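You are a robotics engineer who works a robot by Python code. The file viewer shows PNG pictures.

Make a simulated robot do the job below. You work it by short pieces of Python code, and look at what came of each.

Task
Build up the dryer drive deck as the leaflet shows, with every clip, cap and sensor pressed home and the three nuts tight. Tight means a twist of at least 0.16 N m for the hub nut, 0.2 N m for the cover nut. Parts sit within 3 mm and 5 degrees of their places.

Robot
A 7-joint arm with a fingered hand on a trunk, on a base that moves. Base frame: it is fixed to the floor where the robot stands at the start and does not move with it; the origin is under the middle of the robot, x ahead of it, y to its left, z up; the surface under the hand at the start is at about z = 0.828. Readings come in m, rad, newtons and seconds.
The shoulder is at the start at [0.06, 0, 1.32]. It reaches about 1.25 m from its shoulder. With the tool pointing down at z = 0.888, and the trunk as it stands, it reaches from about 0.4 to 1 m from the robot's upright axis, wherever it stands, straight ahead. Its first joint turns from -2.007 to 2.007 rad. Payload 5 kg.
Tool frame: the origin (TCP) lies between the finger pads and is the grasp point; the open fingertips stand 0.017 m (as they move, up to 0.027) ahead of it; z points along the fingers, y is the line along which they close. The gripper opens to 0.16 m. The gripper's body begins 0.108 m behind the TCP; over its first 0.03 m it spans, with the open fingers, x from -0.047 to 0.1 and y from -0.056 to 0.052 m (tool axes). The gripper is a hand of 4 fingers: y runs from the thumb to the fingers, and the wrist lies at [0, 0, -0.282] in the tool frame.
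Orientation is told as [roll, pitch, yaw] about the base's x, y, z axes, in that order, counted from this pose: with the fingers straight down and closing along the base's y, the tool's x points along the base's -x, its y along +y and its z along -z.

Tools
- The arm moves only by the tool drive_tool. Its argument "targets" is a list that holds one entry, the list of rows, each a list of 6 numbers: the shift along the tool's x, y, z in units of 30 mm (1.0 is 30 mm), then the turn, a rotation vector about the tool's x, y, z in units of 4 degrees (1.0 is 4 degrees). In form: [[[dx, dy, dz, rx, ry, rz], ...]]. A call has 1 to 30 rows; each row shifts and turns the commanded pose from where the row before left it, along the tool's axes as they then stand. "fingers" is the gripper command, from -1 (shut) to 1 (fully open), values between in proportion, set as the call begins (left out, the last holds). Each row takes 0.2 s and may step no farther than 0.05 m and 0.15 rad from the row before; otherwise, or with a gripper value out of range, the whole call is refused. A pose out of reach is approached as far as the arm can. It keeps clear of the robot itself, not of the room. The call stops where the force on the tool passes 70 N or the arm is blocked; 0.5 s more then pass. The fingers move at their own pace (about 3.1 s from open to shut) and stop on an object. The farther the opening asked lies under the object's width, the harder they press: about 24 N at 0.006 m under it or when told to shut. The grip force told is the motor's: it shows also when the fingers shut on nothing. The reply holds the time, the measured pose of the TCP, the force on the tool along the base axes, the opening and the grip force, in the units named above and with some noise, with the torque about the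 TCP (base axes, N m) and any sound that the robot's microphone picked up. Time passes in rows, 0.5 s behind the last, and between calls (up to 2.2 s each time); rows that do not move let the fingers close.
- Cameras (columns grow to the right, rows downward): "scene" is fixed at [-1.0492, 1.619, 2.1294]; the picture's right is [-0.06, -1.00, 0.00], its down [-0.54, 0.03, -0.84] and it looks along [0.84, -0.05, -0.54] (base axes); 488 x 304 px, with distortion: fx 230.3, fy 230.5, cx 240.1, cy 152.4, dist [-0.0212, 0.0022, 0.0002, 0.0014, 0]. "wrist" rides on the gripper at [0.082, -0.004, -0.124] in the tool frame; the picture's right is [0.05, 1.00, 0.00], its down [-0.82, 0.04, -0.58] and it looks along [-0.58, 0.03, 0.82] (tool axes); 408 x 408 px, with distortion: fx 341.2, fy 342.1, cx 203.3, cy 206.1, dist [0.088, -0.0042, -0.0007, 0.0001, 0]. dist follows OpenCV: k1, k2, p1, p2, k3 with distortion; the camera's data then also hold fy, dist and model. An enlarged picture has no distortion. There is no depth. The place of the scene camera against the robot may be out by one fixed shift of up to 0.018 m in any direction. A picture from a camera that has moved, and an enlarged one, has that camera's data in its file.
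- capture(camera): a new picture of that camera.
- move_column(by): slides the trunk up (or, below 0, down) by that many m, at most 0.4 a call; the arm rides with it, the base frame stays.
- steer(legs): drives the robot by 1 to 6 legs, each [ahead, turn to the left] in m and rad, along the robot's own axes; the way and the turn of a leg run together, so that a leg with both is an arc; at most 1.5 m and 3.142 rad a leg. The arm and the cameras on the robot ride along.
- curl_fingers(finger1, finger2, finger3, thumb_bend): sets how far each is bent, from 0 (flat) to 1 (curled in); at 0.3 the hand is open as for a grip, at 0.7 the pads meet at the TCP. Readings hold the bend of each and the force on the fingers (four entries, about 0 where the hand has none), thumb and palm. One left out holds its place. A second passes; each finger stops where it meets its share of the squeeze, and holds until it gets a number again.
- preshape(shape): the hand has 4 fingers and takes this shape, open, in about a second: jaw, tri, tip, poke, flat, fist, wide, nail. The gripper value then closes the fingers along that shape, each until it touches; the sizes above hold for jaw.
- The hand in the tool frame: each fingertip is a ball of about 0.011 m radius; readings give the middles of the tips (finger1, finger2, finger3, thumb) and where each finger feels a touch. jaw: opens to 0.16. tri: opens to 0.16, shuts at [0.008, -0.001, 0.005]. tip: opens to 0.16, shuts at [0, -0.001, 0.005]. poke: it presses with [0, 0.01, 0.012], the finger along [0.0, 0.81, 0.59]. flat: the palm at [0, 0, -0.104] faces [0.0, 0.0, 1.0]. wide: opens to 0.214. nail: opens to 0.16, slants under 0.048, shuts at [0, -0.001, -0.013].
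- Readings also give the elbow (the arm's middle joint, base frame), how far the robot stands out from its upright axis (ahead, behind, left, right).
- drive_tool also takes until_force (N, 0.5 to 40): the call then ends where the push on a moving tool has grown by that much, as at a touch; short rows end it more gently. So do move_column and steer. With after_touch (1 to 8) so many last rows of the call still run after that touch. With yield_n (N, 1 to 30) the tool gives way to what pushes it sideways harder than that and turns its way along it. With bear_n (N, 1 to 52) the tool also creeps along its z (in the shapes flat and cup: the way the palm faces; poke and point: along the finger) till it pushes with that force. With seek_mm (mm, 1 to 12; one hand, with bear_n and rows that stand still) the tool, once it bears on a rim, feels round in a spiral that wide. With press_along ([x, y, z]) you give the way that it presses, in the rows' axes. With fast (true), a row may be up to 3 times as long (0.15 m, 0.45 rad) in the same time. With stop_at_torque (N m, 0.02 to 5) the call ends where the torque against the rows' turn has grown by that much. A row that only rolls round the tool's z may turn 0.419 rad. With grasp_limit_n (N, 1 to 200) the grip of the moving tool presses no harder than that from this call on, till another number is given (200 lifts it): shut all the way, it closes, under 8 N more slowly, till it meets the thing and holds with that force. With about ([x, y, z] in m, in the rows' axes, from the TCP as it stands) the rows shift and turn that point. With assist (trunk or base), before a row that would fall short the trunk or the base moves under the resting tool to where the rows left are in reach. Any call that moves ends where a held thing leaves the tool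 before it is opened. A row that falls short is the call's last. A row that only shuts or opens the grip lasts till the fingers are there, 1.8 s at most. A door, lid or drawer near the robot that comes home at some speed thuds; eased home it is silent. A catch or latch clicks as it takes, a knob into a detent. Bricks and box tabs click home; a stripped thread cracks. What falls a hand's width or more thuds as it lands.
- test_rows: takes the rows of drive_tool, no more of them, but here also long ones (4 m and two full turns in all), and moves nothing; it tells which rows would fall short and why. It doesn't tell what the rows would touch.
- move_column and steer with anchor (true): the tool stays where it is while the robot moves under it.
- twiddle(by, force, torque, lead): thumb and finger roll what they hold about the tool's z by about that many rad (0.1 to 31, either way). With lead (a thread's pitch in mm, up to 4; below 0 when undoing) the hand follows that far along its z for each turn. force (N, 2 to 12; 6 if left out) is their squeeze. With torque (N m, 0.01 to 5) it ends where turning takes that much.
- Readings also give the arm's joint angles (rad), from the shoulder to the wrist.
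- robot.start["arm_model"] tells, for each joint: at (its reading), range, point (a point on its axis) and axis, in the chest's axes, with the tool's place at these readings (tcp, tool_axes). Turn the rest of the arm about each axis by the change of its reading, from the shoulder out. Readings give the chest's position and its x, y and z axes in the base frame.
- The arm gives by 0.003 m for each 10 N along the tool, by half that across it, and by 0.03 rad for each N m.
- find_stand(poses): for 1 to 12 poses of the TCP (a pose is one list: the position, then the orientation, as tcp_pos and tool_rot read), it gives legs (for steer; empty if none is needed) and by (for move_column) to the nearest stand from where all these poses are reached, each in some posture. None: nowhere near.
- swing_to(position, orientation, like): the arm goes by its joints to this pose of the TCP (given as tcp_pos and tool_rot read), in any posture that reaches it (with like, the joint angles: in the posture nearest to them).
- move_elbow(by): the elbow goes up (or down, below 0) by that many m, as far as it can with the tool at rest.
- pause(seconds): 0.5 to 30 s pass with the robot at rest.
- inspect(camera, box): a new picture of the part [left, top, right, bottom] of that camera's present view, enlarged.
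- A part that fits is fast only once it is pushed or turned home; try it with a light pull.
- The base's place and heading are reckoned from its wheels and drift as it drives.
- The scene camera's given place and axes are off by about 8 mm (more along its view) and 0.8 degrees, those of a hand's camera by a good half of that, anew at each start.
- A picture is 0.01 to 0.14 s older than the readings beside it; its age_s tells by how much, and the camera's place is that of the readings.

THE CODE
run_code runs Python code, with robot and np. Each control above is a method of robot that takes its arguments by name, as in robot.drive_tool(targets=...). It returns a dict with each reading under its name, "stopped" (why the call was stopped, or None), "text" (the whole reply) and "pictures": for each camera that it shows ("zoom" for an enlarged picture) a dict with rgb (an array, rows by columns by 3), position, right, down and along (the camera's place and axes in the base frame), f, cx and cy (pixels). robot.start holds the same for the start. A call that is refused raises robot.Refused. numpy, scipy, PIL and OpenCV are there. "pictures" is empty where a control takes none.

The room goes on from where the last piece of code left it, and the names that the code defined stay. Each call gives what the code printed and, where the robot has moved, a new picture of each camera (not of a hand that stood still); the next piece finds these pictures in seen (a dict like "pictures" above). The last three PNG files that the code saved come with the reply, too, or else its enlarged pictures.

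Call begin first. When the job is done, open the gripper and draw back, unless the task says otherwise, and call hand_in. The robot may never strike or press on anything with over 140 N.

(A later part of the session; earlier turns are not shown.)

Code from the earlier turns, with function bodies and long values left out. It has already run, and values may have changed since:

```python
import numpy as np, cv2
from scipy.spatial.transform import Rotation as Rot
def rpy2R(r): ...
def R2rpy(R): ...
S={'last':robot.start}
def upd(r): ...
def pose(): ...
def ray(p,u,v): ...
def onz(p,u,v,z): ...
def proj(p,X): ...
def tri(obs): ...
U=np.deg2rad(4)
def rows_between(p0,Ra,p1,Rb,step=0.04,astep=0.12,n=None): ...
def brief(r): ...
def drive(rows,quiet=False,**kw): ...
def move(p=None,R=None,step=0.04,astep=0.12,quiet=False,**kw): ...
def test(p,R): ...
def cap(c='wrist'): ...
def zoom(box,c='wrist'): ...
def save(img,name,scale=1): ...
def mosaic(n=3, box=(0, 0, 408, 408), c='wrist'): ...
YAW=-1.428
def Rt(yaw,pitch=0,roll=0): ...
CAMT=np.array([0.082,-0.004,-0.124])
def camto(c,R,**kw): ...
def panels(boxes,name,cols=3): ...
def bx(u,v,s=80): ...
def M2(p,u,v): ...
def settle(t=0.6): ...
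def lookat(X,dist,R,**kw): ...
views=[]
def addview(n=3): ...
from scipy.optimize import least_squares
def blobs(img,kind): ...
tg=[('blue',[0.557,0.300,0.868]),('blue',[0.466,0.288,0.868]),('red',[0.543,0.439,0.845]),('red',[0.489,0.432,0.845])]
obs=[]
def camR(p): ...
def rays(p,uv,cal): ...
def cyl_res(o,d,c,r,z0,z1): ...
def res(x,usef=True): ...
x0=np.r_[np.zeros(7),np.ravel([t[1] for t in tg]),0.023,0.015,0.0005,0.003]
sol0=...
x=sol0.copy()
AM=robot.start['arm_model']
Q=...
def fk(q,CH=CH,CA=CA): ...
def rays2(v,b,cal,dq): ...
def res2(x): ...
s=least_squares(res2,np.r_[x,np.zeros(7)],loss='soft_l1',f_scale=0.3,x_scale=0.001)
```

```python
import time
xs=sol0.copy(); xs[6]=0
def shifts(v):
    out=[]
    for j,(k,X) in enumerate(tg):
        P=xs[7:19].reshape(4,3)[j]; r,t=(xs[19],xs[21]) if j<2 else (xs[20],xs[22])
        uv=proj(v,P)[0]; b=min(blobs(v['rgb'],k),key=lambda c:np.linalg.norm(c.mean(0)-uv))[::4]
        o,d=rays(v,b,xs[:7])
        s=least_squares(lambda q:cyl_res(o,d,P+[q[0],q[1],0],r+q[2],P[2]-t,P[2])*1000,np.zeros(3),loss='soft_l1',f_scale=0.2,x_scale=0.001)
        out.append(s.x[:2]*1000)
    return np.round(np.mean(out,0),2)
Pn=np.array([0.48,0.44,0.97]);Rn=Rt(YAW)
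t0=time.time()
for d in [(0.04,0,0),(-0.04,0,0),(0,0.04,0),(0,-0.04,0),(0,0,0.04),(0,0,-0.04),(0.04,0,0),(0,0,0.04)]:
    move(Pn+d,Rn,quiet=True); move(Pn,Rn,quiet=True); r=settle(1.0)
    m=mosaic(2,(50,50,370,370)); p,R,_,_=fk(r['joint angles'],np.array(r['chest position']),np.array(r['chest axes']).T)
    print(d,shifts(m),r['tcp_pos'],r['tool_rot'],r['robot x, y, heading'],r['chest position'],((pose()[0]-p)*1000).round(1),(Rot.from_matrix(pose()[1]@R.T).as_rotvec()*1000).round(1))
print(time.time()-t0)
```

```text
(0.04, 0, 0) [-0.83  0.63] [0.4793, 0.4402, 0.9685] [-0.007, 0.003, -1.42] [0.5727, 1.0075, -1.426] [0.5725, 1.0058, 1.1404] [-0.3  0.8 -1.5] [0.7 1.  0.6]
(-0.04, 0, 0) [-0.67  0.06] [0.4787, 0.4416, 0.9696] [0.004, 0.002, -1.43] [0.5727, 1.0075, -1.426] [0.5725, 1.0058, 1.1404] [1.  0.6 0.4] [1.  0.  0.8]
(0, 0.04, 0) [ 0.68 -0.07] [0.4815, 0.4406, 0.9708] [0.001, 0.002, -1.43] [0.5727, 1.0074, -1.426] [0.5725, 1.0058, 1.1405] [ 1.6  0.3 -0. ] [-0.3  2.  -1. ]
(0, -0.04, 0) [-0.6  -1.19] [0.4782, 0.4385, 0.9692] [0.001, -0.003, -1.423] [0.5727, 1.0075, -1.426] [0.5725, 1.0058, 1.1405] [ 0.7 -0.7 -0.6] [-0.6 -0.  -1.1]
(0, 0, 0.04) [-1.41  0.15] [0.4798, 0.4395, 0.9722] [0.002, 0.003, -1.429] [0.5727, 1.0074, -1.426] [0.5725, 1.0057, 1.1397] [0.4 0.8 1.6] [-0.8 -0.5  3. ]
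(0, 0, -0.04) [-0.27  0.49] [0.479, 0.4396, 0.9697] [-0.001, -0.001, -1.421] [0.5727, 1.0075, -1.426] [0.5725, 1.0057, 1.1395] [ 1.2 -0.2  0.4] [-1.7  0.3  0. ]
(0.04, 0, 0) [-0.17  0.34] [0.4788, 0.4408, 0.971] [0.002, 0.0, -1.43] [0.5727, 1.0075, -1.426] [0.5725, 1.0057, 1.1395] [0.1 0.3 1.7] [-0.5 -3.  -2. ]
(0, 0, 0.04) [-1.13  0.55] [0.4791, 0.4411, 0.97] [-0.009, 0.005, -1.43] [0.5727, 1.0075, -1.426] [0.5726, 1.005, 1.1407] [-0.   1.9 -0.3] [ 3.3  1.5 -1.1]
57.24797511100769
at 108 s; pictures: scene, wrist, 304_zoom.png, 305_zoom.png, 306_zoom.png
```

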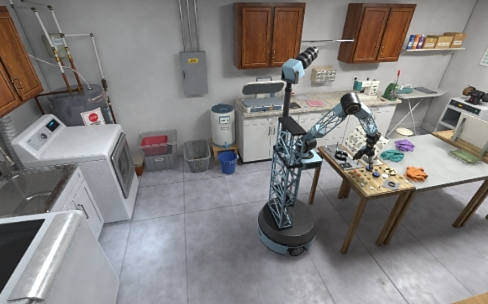

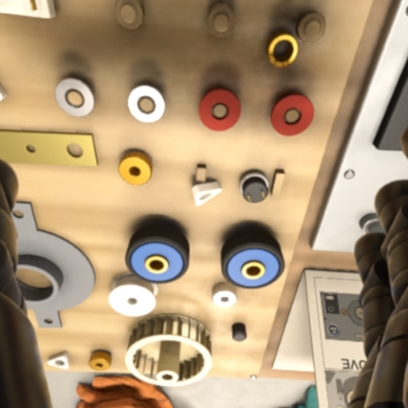

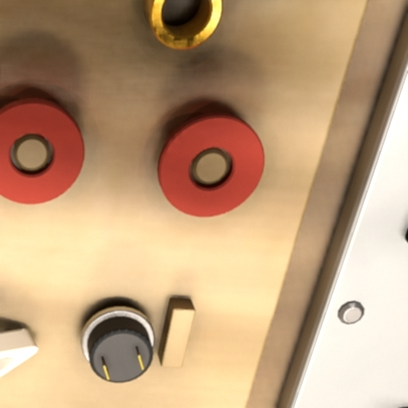

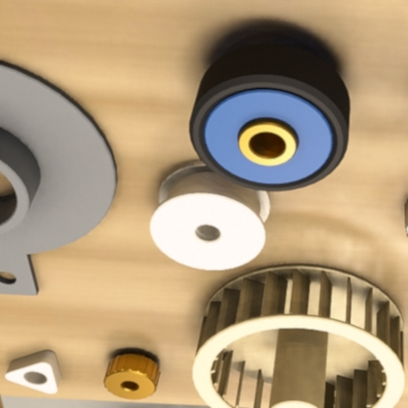

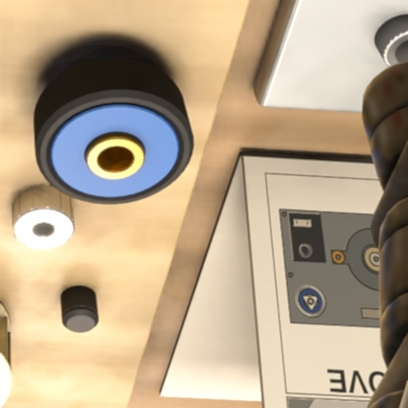

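```python
# nominal camera in tool frame
Ts=[(v['R'].T@(v['position']-v['tcp']),v['R'].T@camR(v)) for v in views]
CT=np.mean([t[0] for t in Ts],0); CR=Rot.from_matrix([t[1] for t in Ts]).mean().as_matrix()
print(CT,np.std([t[0] for t in Ts],0),CR.round(4))
def fkr(r): return fk(r['joint angles'],np.array(r['chest position']),np.array(r['chest axes']).T)[:2]
def withpose(m,p,R):
    m=dict(m); m['position']=p+R@CT; Rc=R@CR; m['right'],m['down'],m['along']=Rc.T; return m
log=[]
for d in [(1,0,0),(-1,0,0),(0,1,0),(0,-1,0),(0,0,1),(0,0,-1),(1,0,0),(0,0,1)]:
    d=list(map(float,d)); drive([d+[0,0,0],[0]*6,[-a for a in d]+[0,0,0]],quiet=True); settle(0.5)
    rs=[settle(0.5) for i in range(3)]
    m=mosaic(2,(50,50,370,370)); ps=[fkr(r) for r in rs]; p=np.mean([a[0] for a in ps],0);R=Rot.from_matrix([a[1] for a in ps]).mean().as_matrix()
    log.append((m,rs))
    print(d,'read',shifts(m),'fk',shifts(withpose(m,p,R)),'const',shifts(withpose(m,Pn,Rn)),rs[-1]['tcp_pos'],rs[-1]['tool_rot'],p.round(4),R2rpy(R).round(4))
    if len(log)<3: print([r['joint angles'] for r in rs])
save(np.zeros((8,8,3)),'a.png')
```

```text
[ 0.08101592 -0.00419607 -0.12370352] [0.00078109 0.00100107 0.00086058] [[ 5.190e-02 -8.148e-01 -5.775e-01]
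 [ 9.987e-01  4.210e-02  3.040e-02]
 [-4.000e-04 -5.783e-01  8.158e-01]]
[1.0, 0.0, 0.0] read [ 0.7  -0.21] fk [-1.27  0.53] const [ 1.41 -1.51] [0.4799, 0.4394, 0.9693] [-0.009, 0.005, -1.43] [0.4791 0.4408 0.9686] [-0.0093  0.0031 -1.4311]
[[1.117, 0.513, 0.942, 2.164, -0.628, 0.763, -1.326], [1.117, 0.513, 0.942, 2.164, -0.628, 0.763, -1.326], [1.117, 0.513, 0.942, 2.164, -0.628, 0.763, -1.326]]
[-1.0, 0.0, 0.0] read [ 0.71 -0.2 ] fk [-1.74 -0.91] const [ 1.84 -1.51] [0.4791, 0.4411, 0.9693] [-0.008, 0.004, -1.429] [0.4777 0.4405 0.9704] [-0.0094  0.0023 -1.4297]
[[1.112, 0.51, 0.934, 2.164, -0.623, 0.759, -1.333], [1.112, 0.51, 0.934, 2.164, -0.623, 0.759, -1.333], [1.112, 0.51, 0.934, 2.164, -0.623, 0.759, -1.333]]
[0.0, 1.0, 0.0] read [ 0.66 -0.26] fk [-2.34 -1.05] const [ 1.25 -1.38] [0.4796, 0.4398, 0.9707] [-0.008, 0.004, -1.429] [0.4779 0.4406 0.971 ] [-0.0106  0.0028 -1.4306]
[0.0, -1.0, 0.0] read [-1.01  0.03] fk [-1.51 -0.56] const [ 2.37 -1.2 ] [0.4792, 0.4398, 0.9698] [-0.008, 0.004, -1.429] [0.4774 0.4407 0.9705] [-0.0083  0.0023 -1.4308]
[0.0, 0.0, 1.0] read [-1.06  0.09] fk [-1.53 -0.55] const [ 2.15 -1.56] [0.4789, 0.4406, 0.9701] [-0.008, 0.004, -1.429] [0.4778 0.4407 0.9703] [-0.0102  0.0033 -1.4292]
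[0.0, 0.0, -1.0] read [-0.61  0.56] fk [-1.51 -0.52] const [ 2.56 -1.76] [0.479, 0.4405, 0.9688] [-0.008, 0.004, -1.429] [0.4774 0.4405 0.9696] [-0.0094  0.0029 -1.4297]
[1.0, 0.0, 0.0] read [-0.58  0.56] fk [-1.22 -1.92] const [ 2.96 -1.56] [0.4785, 0.4405, 0.9691] [-0.008, 0.004, -1.429] [0.4771 0.4396 0.9702] [-9.5000e-03  1.3000e-03 -1.4291e+00]
[0.0, 0.0, 1.0] read [-0.84  0.6 ] fk [-0.6  -0.36] const [ 2.54 -1.3 ] [0.4785, 0.4408, 0.9708] [-0.008, 0.004, -1.429] [0.478  0.441  0.9709] [-0.0093  0.0032 -1.4281]
at 133 s; pictures: scene, wrist, a.png
```

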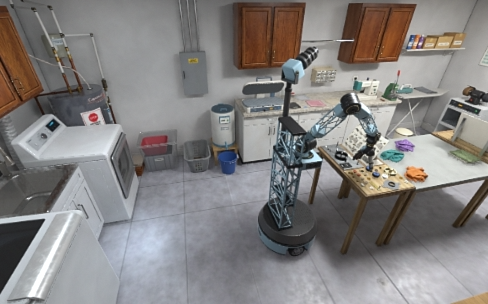

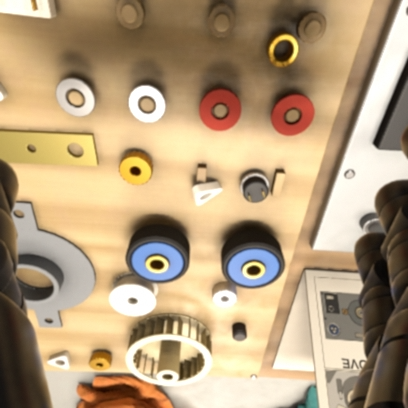

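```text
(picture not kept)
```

```python
CAL=np.r_[sol0[:6],0]
def fix(p):
    # apply hand-camera calibration to a picture
    if p.get('fixed'): return p
    p=dict(p);Rc=camR(p);p['position']=np.array(p['position'])+Rc@CAL[:3];Rc=Rc@Rot.from_rotvec(CAL[3:6]).as_matrix()
    p['right'],p['down'],p['along']=Rc.T;p['fixed']=True;return p
HT={}
ims=[]
for sh in ['tip','nail','tri']:
    r=upd(robot.preshape(shape=sh)); print(sh,r['width'],r['bend'],r['fingertips'])
    for g in [-0.2,-0.5,-0.7,-0.85]:
        r=drive([[0]*6]*3,fingers=g,quiet=True); r=settle(1.0); print('  ',g,r['width'],r['bend'],r['fingertips']); HT[sh,g]=r
        if g in(-0.5,-0.85): ims.append(cap()['rgb'])
    drive([[0]*6],fingers=1,quiet=True)
save(np.vstack([np.hstack(ims[0::2]),np.hstack(ims[1::2])]),'a.png',1.3)
```

```text
tip 0.16 [0.04, 0.3, 0.04, 0.25] [[0.0307, 0.1219, -0.0132], [-0.0003, 0.0899, 0.0058], [-0.0293, 0.1235, -0.013], [-0.0001, -0.0933, 0.0035]]
   -0.2 0.0646 [0.01, 0.54, 0.02, 0.54] [[0.0296, 0.1238, -0.014], [0.0004, 0.0418, 0.0061], [-0.0292, 0.1254, -0.0148], [0.0004, -0.0448, 0.0045]]
   -0.5 0.0401 [0.02, 0.6, 0.03, 0.6] [[0.0296, 0.123, -0.013], [0.0001, 0.0292, 0.0062], [-0.03, 0.1213, -0.0122], [0.0004, -0.0329, 0.0037]]
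   -0.7 0.0244 [0.01, 0.64, 0.01, 0.64] [[0.0298, 0.1251, -0.0155], [0.0, 0.0222, 0.006], [-0.0303, 0.1253, -0.0146], [0.0004, -0.0243, 0.0037]]
   -0.85 0.0108 [0.02, 0.67, 0.01, 0.67] [[0.0302, 0.124, -0.0151], [-0.0001, 0.0163, 0.0059], [-0.0297, 0.1247, -0.0146], [0.0002, -0.0193, 0.0045]]
nail 0.1596 [0.02, 0.3, 0.01, 0.29] [[0.0302, 0.124, -0.0151], [-0.0003, 0.0896, 0.0053], [-0.0297, 0.1247, -0.0146], [0.0001, -0.0933, 0.0047]]
   -0.2 0.0632 [0.02, 0.55, 0.01, 0.46] [[0.0304, 0.1248, -0.0152], [-0.0002, 0.0419, -0.0002], [-0.0304, 0.1246, -0.0151], [0.0003, -0.0444, -0.002]]
   -0.5 0.0402 [0.03, 0.65, 0.01, 0.5] [[0.0312, 0.1227, -0.0128], [0.0001, 0.0315, -0.012], [-0.0296, 0.1253, -0.0154], [-0.001, -0.0338, -0.0138]]
   -0.7 0.0239 [0.01, 0.7, 0.02, 0.54] [[0.0298, 0.125, -0.0149], [0.0001, 0.0221, -0.0115], [-0.0292, 0.1248, -0.0149], [0.001, -0.0248, -0.0139]]
   -0.85 0.0128 [0.03, 0.72, 0.02, 0.58] [[0.0303, 0.1222, -0.0125], [0.0, 0.0171, -0.0116], [-0.0292, 0.1248, -0.0149], [0.0001, -0.0196, -0.0137]]
tri 0.1602 [0.3, 0.3, 0.02, 0.3] [[0.0299, 0.09, 0.0059], [0.0002, 0.0911, 0.0058], [-0.0292, 0.1248, -0.0149], [-0.0004, -0.0935, 0.0038]]
   -0.2 0.0639 [0.54, 0.54, 0.02, 0.54] [[0.0306, 0.0422, 0.0059], [0.0001, 0.0426, 0.0067], [-0.0305, 0.1242, -0.0154], [0.0002, -0.0451, 0.004]]
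   -0.5 0.0407 [0.6, 0.6, 0.02, 0.6] [[0.0302, 0.0301, 0.0061], [-0.0004, 0.0313, 0.0055], [-0.0296, 0.1229, -0.0128], [0.0002, -0.0318, 0.0037]]
   -0.7 0.0233 [0.64, 0.64, 0.02, 0.64] [[0.03, 0.022, 0.0059], [-0.0001, 0.0232, 0.0074], [-0.0301, 0.1225, -0.0128], [0.0, -0.0255, 0.0034]]
   -0.85 0.0115 [0.67, 0.67, 0.01, 0.67] [[0.0301, 0.017, 0.0075], [0.0002, 0.0164, 0.0058], [-0.0293, 0.125, -0.0153], [0.001, -0.0187, 0.0038]]
at 180 s; pictures: scene, wrist, a.png
```

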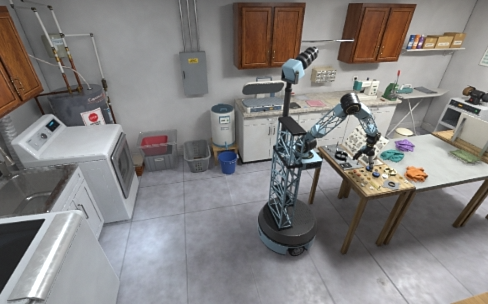

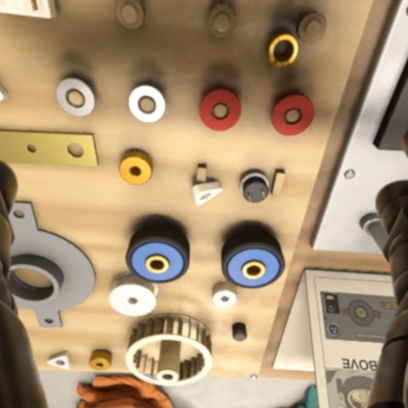

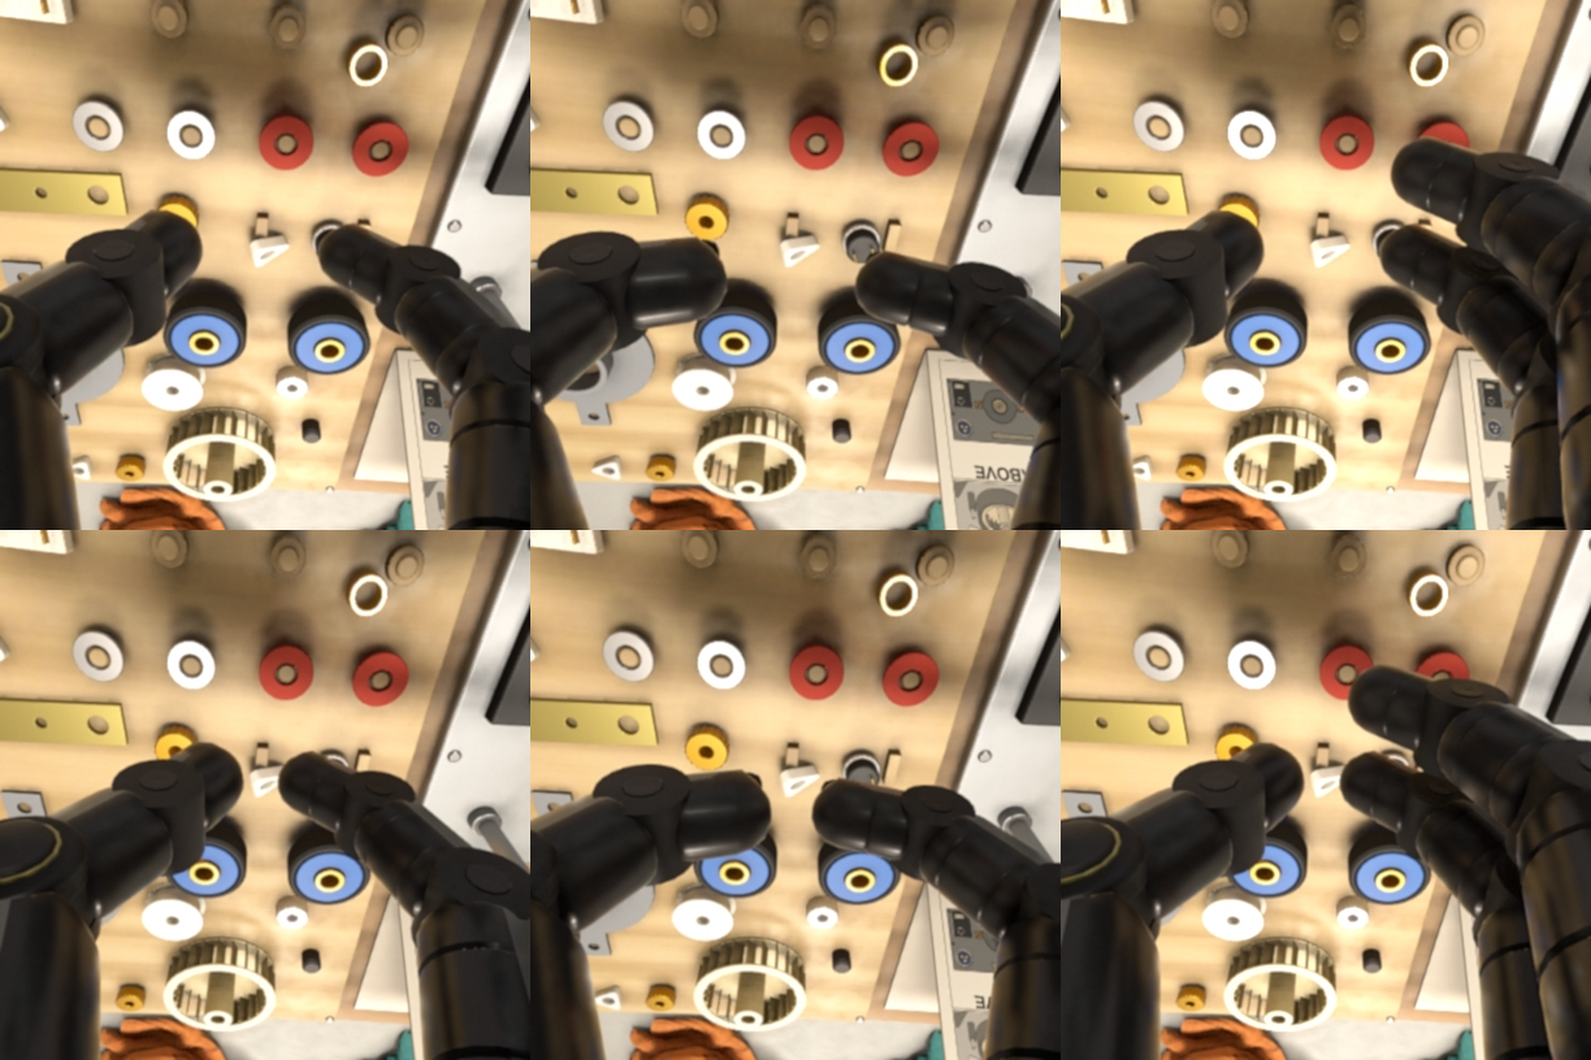

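```python
E={'p':pose()[0],'R':pose()[1]}
def blend(g=0.35,gr=0.3):
    p,R=pose(); E['p']=E['p']+g*(p-E['p'])
    E['R']=Rot.from_rotvec(gr*Rot.from_matrix(R@E['R'].T).as_rotvec()).as_matrix()@E['R']
def brief(r):
    print('t',r.get('time_s'),'pos',r.get('tcp_pos'),'rot',r.get('tool_rot'),'F',r.get('ft_force'),'T',r.get('ft_torque'),'w',r.get('width'),'g',r.get('grasp_force'),'STOP' if r.get('stopped') else '',r.get('stopped') or '')
    known=('time_s','tcp_pos','tool_rot','ft_force','ft_torque','width','grasp_force','shape','bend','finger forces','fingertips','joint angles','elbow','trunk travel','robot x','stands out','chest ','joints allow')
    for l in r['text'].split('\n'):
        if not l.startswith(known): print('   >',l)
def drive(rows,quiet=False,**kw):
    r=None
    for i in range(0,len(rows),30):
        ch=[list(map(float,x)) for x in rows[i:i+30]]
        r=upd(robot.drive_tool(targets=[ch],**kw))
        for x in ch:
            E['p']=E['p']+E['R']@np.array(x[:3])*0.03; E['R']=E['R']@Rot.from_rotvec(np.array(x[3:])*U).as_matrix()
        p,R=pose()
        if r['stopped'] or any(k in kw for k in('bear_n','yield_n','about')) or np.linalg.norm(p-E['p'])>0.006:
            if not r['stopped'] and not any(k in kw for k in('bear_n','yield_n','about','until_force','stop_at_torque')): print('  !! off by',((p-E['p'])*1000).round(1))
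            E['p']=p
            if Rot.from_matrix(R@E['R'].T).magnitude()>0.02: E['R']=R
        if r['stopped']: break
    if not quiet or r['stopped']: brief(r)
    return r
def move(p=None,R=None,step=0.04,astep=0.12,quiet=True,**kw):
    p0,Ra=E['p'],E['R']
    p1=p0 if p is None else np.array(p,float)
    Rb=Ra if R is None else (rpy2R(R) if np.ndim(R)==1 else R)
    return drive(rows_between(p0,Ra,p1,Rb,step,astep),quiet=quiet,**kw)
def settle(t=0.6,b=True):
    r=upd(robot.pause(seconds=t))
    if b and np.linalg.norm(r['ft_force'])<2.5: blend()
    return r
def goto(p,R=None,**kw):
    R=E['R'] if R is None else R
    r=move(p,R,**kw)
    if r['stopped']: return r
    r=settle()
    if np.linalg.norm(E['p']-p)>0.0004 or Rot.from_matrix(R@E['R'].T).magnitude()>0.002:
        move(p,R); r=settle(0.5,False)
    return r
def camto(c,R,**kw): kw.pop('quiet',None); return move(np.array(c)-R@CAMT,R,**kw)
def addview(n=3,box=(0,0,408,408),L=None):
    m=mosaic(n,box); m['tcp'],m['R']=pose(); m['Ep'],m['ER']=E['p'].copy(),E['R'].copy(); (views if L is None else L).append(m); return m
r=upd(robot.preshape(shape='tip'))
move([0.52,0.47,1.08],Rt(YAW))
dv=[]
lookat([0.70,0.42,0.85],0.33,Rt(YAW,0.1)); m=addview(4,L=dv); save(m['rgb'][::-1,::-1],'a.png')
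lookat([0.93,0.45,0.85],0.33,Rt(YAW,0.1)); m=addview(4,L=dv); save(m['rgb'][::-1,::-1],'b.png')
print(S['last']['tcp_pos'],E['p'],S['last']['joint angles'])
```

```text
[0.9123, 0.5439, 1.0055] [0.91128313 0.54225706 1.00551615] [0.284, 0.522, 0.995, 2.072, -0.483, 0.909, -0.583]
at 186 s; pictures: scene, wrist, a.png, b.png
```

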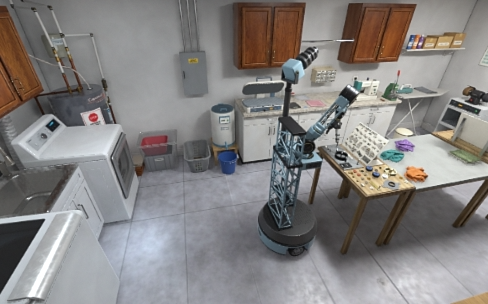

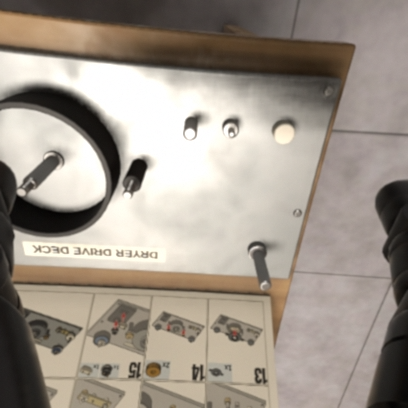

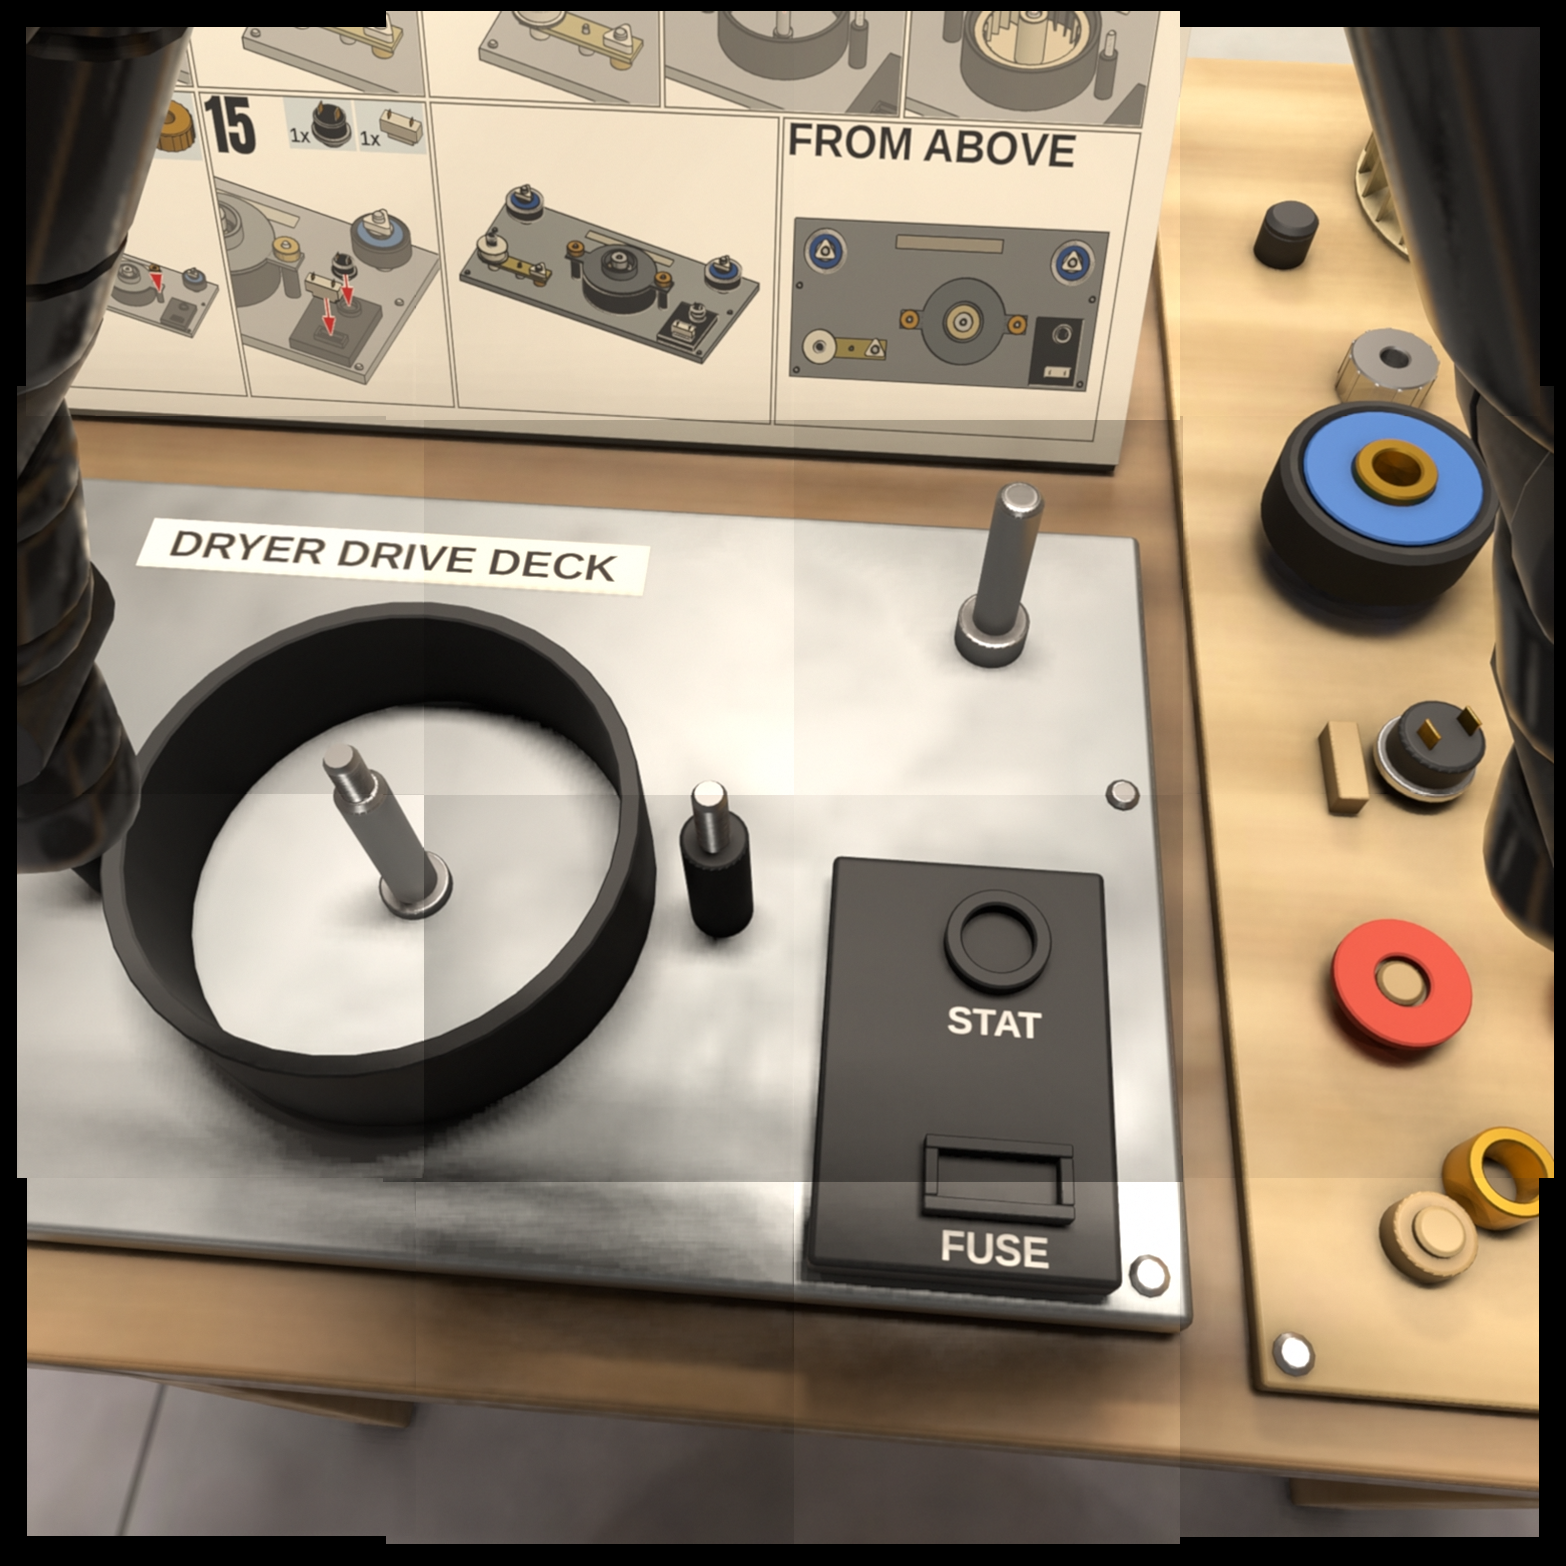

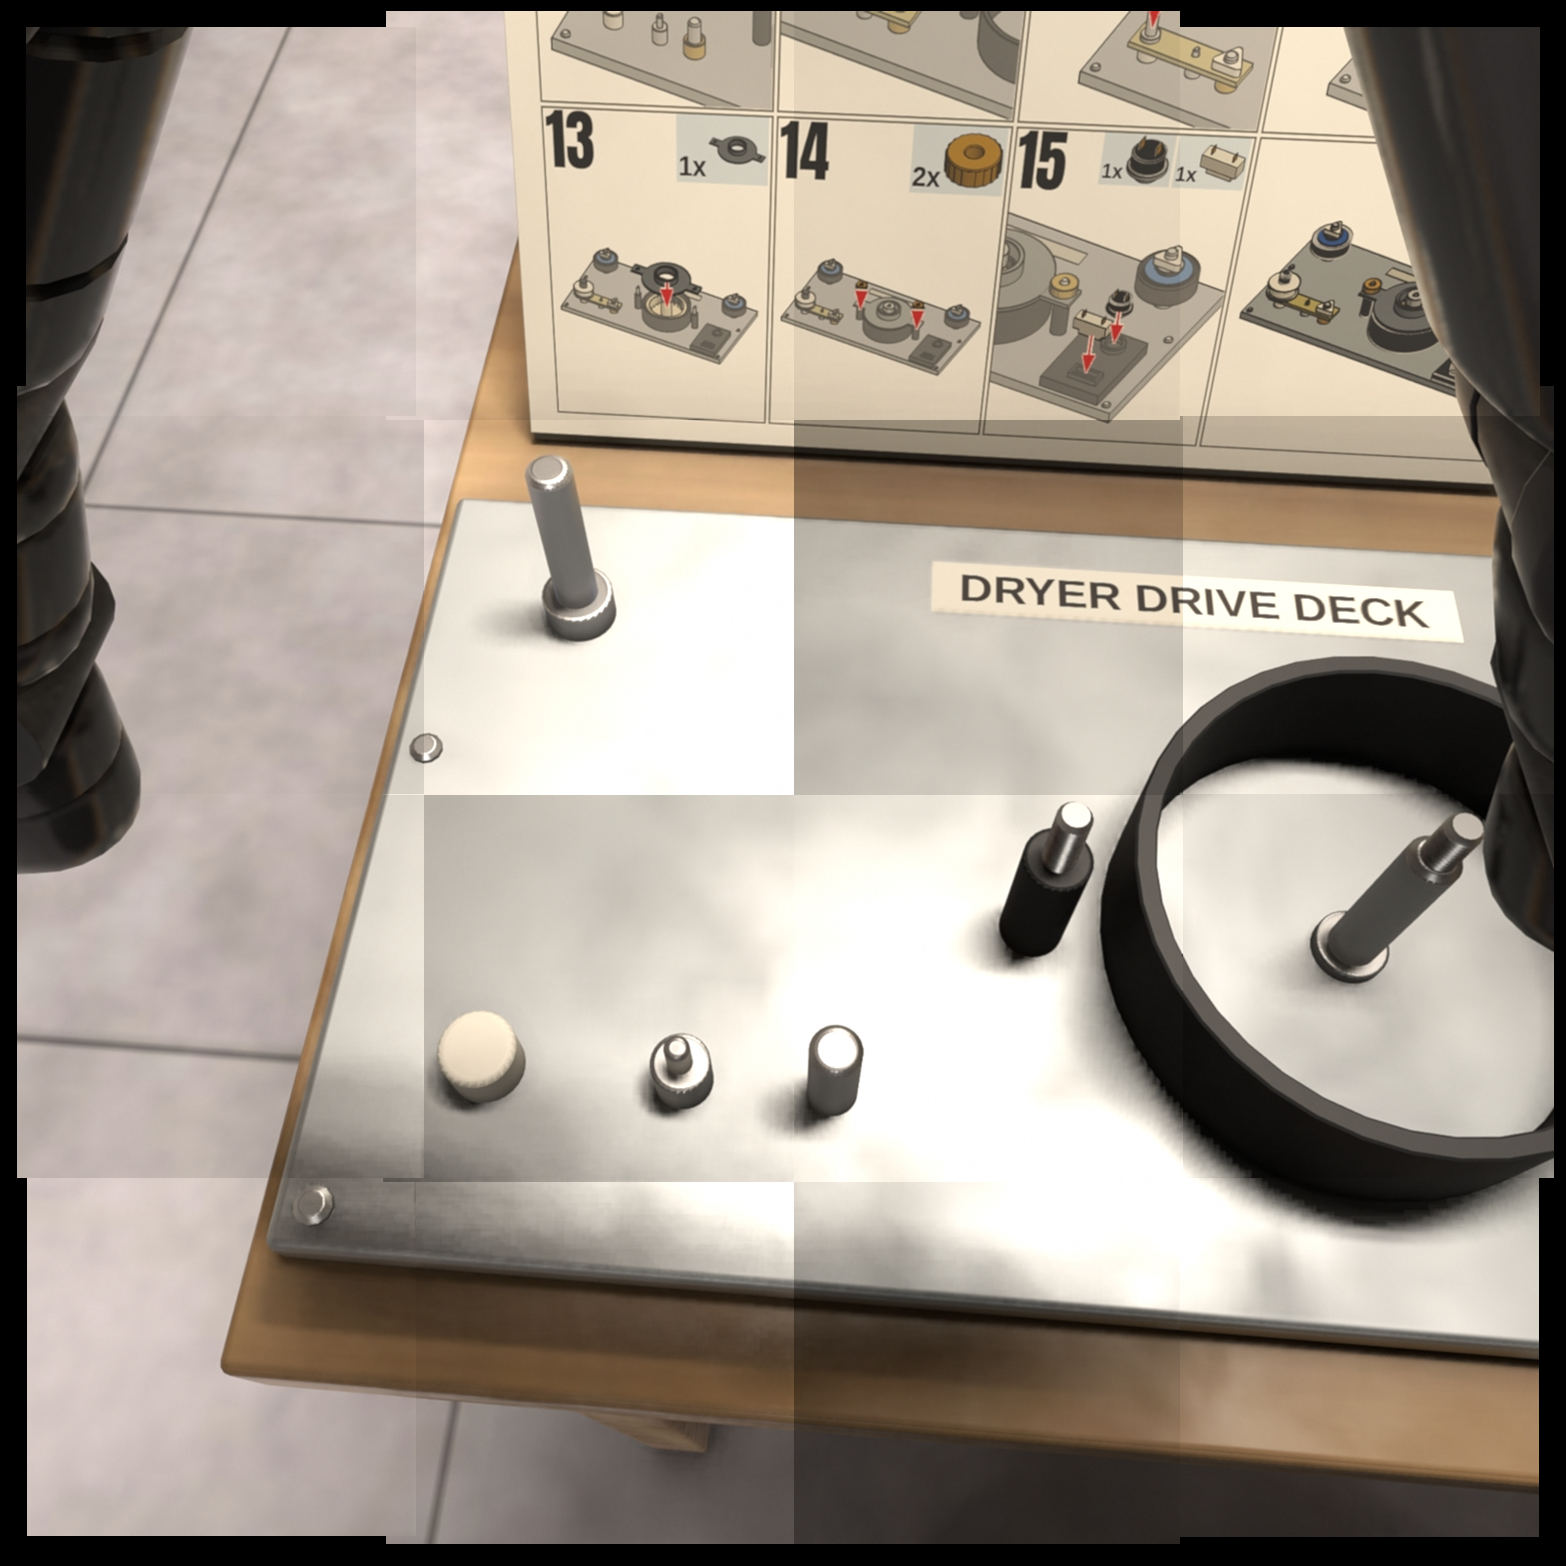

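```python
for X,dy,pt,d in [([0.93,0.44,0.86],-0.8,0,0.33),([0.93,0.44,0.86],0,0.55,0.33),([0.93,0.44,0.86],0.8,0,0.33),([0.80,0.43,0.86],0,-0.1,0.33),([0.70,0.41,0.86],-0.8,0,0.33),([0.70,0.41,0.86],0,0.55,0.33),([0.70,0.41,0.86],0.8,0,0.33)]:
    lookat(X,d,Rt(YAW+dy,pt)); m=addview(3,L=dv); print(S['last']['tcp_pos'],E['p'].round(4),S['last']['joint angles'])
ims=[cv2.resize(v['rgb'][::-1,::-1],(591,591),interpolation=cv2.INTER_AREA) for v in (dv[2],dv[4],dv[6],dv[8])]
save(np.vstack([np.hstack(ims[:2]),np.hstack(ims[2:])]),'a.png')
```

```text
[0.9907, 0.5298, 1.0052] [0.9911 0.5295 1.0054] [-0.045, 0.489, 0.733, 1.974, -0.433, 0.838, 0.239]
[0.9235, 0.4548, 1.0398] [0.9223 0.4551 1.0403] [0.234, 0.874, 0.984, 1.552, -0.346, 1.511, -0.763]
[0.8386, 0.4984, 1.0064] [0.8388 0.4986 1.0058] [0.609, 0.63, 1.253, 2.14, -0.766, 0.939, -1.281]
[0.7761, 0.5505, 0.9938] [0.7764 0.5503 0.9939] [0.712, 0.323, 1.166, 2.384, -0.6, 0.616, -0.656]
[0.7618, 0.5003, 1.0049] [0.7615 0.4997 1.0053] [0.572, 0.358, 0.932, 2.225, -0.428, 0.742, -0.12]
[0.6916, 0.4237, 1.041] [0.6917 0.4247 1.0407] [0.644, 0.812, 1.038, 1.714, -0.459, 1.541, -1.004]
[0.609, 0.4685, 1.0038] [0.6089 0.4686 1.0049] [1.189, 0.693, 1.407, 2.232, -0.864, 0.984, -1.63]
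at 205 s; pictures: scene, wrist, a.png
```

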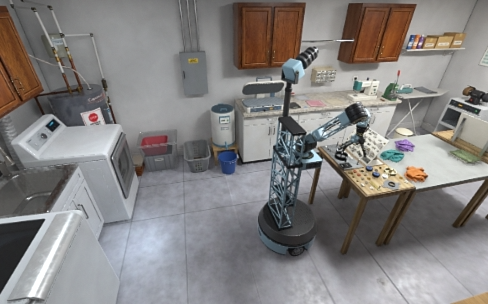

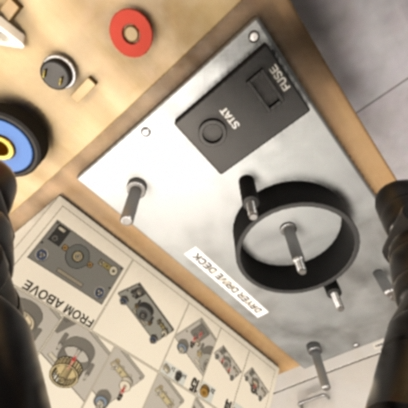

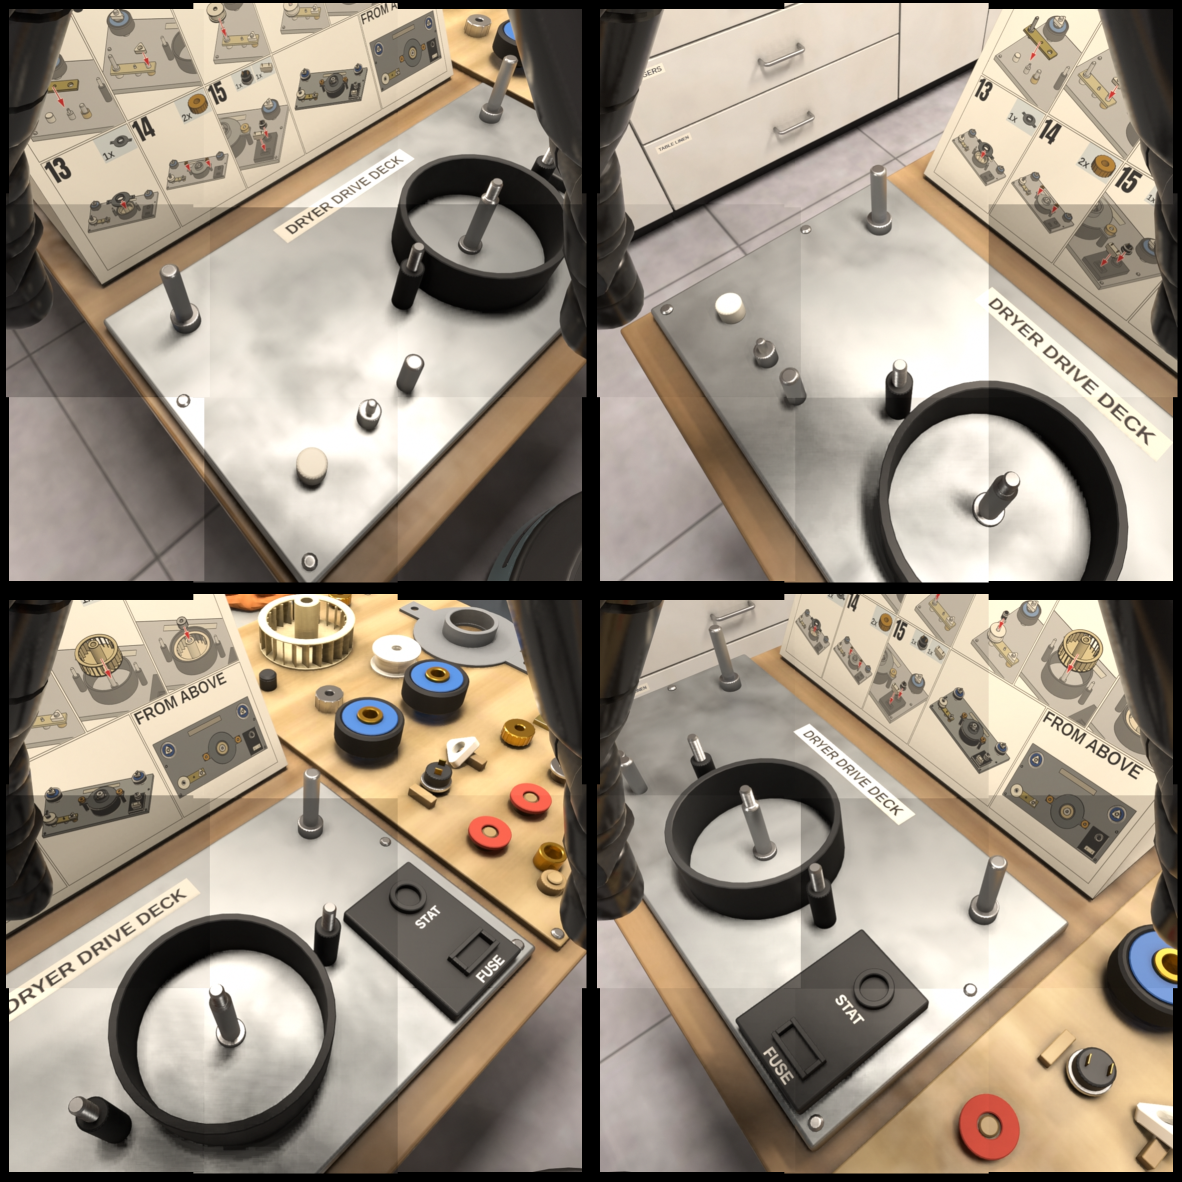

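```python
def fuse(m):
    # camera pose: mean of camera reading, and tracked tool pose; calibration applied
    a=withpose(m,m['Ep'],m['ER']); o=dict(m)
    o['position']=0.4*np.array(m['position'])+0.6*a['position']
    Rc=Rot.from_matrix([camR(m),camR(a)]).mean([0.4,0.6]).as_matrix(); o['right'],o['down'],o['along']=Rc.T
    return fix(o)
DV=[fuse(m) for m in dv]
def ob(i,u,v,ox=0,oy=0,s=1): return (DV[i],*M2(DV[i],(u-ox)*s+(s-1)/2,(v-oy)*s+(s-1)/2))
A=lambda u,v:ob(2,u,v,0,0,2); B=lambda u,v:ob(4,u,v,591,0,2); C=lambda u,v:ob(6,u,v,0,591,2); D=lambda u,v:ob(8,u,v,591,591,2)
F0={}
for n,o in dict(postR=[ob(0,1020,496),C(311,774),D(997,862),A(510,60)],postL=[ob(1,548,468),A(168,270),B(879,170),D(714,627)],
  shaft=[ob(0,341,758),ob(1,1466,827),A(497,183),B(1012,478),C(216,989),D(744,790)],studR=[ob(0,709,794),C(330,908),D(815,868)],studL=[ob(1,1076,815),A(418,248),B(900,365),C(77,1103)],
  pivot=[ob(1,836,1047),A(414,361),B(790,374)],pin=[ob(1,677,1046),A(372,404),B(763,342)],pad=[ob(1,478,1050),A(311,461),B(729,302)],
  stat=[ob(0,998,937),C(407,895),D(874,988)],fuse=[ob(0,999,1174),C(475,954),D(799,1047)],
  scrR=[ob(0,1122,793),C(385,841),D(970,989)],scrL=[ob(1,425,746),A(183,400),B(805,229)],
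  cFR=[ob(0,1136,539),D(1067,923)],cFL=[ob(1,461,500),A(106,323)],cNL=[ob(1,270,1243),B(653,311)],cNR=[ob(0,1190,1318),C(534,947),D(810,1146)],
  collarR=[ob(0,993,622),C(310,823),D(984,904)],shb=[ob(0,415,880),ob(1,1351,943),A(473,243),B(989,508),D(764,849)],shoL=[ob(1,1060,858),A(412,268),B(899,382)]).items():
    X,e=tri(o); F0[n]=X; print(n,X.round(4),np.abs(e).max())
```

```text
postR [0.6565 0.3601 0.8931] 3.9
postL [1.0024 0.4063 0.894 ] 5.8
shaft [0.7878 0.4662 0.9008] 6.7
studR [0.7104 0.4566 0.8947] 4.2
studL [0.8652 0.4756 0.8941] 4.0
pivot [0.9058 0.5259 0.8659] 0.6
pin [0.9404 0.5303 0.8559] 2.2
pad [0.9872 0.5368 0.8466] 3.5
stat [0.6426 0.4572 0.8509] 3.0
fuse [0.6352 0.5124 0.8492] 8.7
scrR [0.6148 0.4034 0.8359] 1.7
scrL [1.0314 0.4572 0.8342] 1.5
cFR [0.6179 0.3166 0.8356] 0.3
cFL [1.0511 0.3721 0.8319] 3.9
cNL [1.0254 0.586  0.826 ] 1.4
cNR [0.5895 0.5298 0.835 ] 4.4
collarR [0.6564 0.3611 0.8439] 3.1
shb [0.7871 0.4667 0.8389] 4.7
shoL [0.8648 0.4754 0.8731] 2.8
at 205 s; pictures: none, as the robot has not moved
```

```python
YD=-1.4425
CRc=CR@Rot.from_rotvec(CAL[3:6]).as_matrix(); CTn=np.array([0.0815,-0.0042,-0.1238]); CTc=CTn+CR@CAL[:3]
def toolcam(p):
    p=dict(p); p['position']=CTc.copy(); p['right'],p['down'],p['along']=CRc.T; p['fixed']=True; return p
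def drawsph(img,p,c,r,col=(0,255,0),s=1):
    d=np.array(c)-p['position'];L=np.linalg.norm(d);d/=L
    a=np.cross(d,[1,0,0.]);a/=np.linalg.norm(a);b=np.cross(d,a);t=np.linspace(0,2*np.pi,40)
    P=np.array(c)-d*r*r/L+r*np.sqrt(1-r*r/L/L)*(np.outer(np.cos(t),a)+np.outer(np.sin(t),b))
    for u,v in proj(p,P): cv2.circle(img,(int(round((u+.5)*s-.5)),int(round((v+.5)*s-.5))),1,col,-1)
goto([0.60,0.62,1.05],Rt(YD))
ims=[]
for sh,g in [('tip',-0.6),('nail',-0.7)]:
    upd(robot.preshape(shape=sh)); drive([[0]*6],fingers=g,quiet=True); r=settle(1.0,False)
    m=toolcam(mosaic(2,(70,140,350,280))); im=m['rgb'].copy(); im=(255*(im/255.)**0.6).astype(np.uint8)
    drawsph(im,m,r['fingertips'][1],0.011);drawsph(im,m,r['fingertips'][3],0.013); ims.append(im); print(r['fingertips'],r['width'])
save(np.vstack(ims),'a.png',1.6)
```

```text
[[0.0306, 0.1247, -0.0147], [0.0, 0.0264, 0.006], [-0.0297, 0.1226, -0.013], [0.0002, -0.0279, 0.0041]] 0.0309
[[0.0304, 0.1249, -0.0151], [-0.0002, 0.0219, -0.0119], [-0.0302, 0.1221, -0.0121], [0.0002, -0.0243, -0.0136]] 0.0244
at 218 s; pictures: scene, wrist, a.png
```

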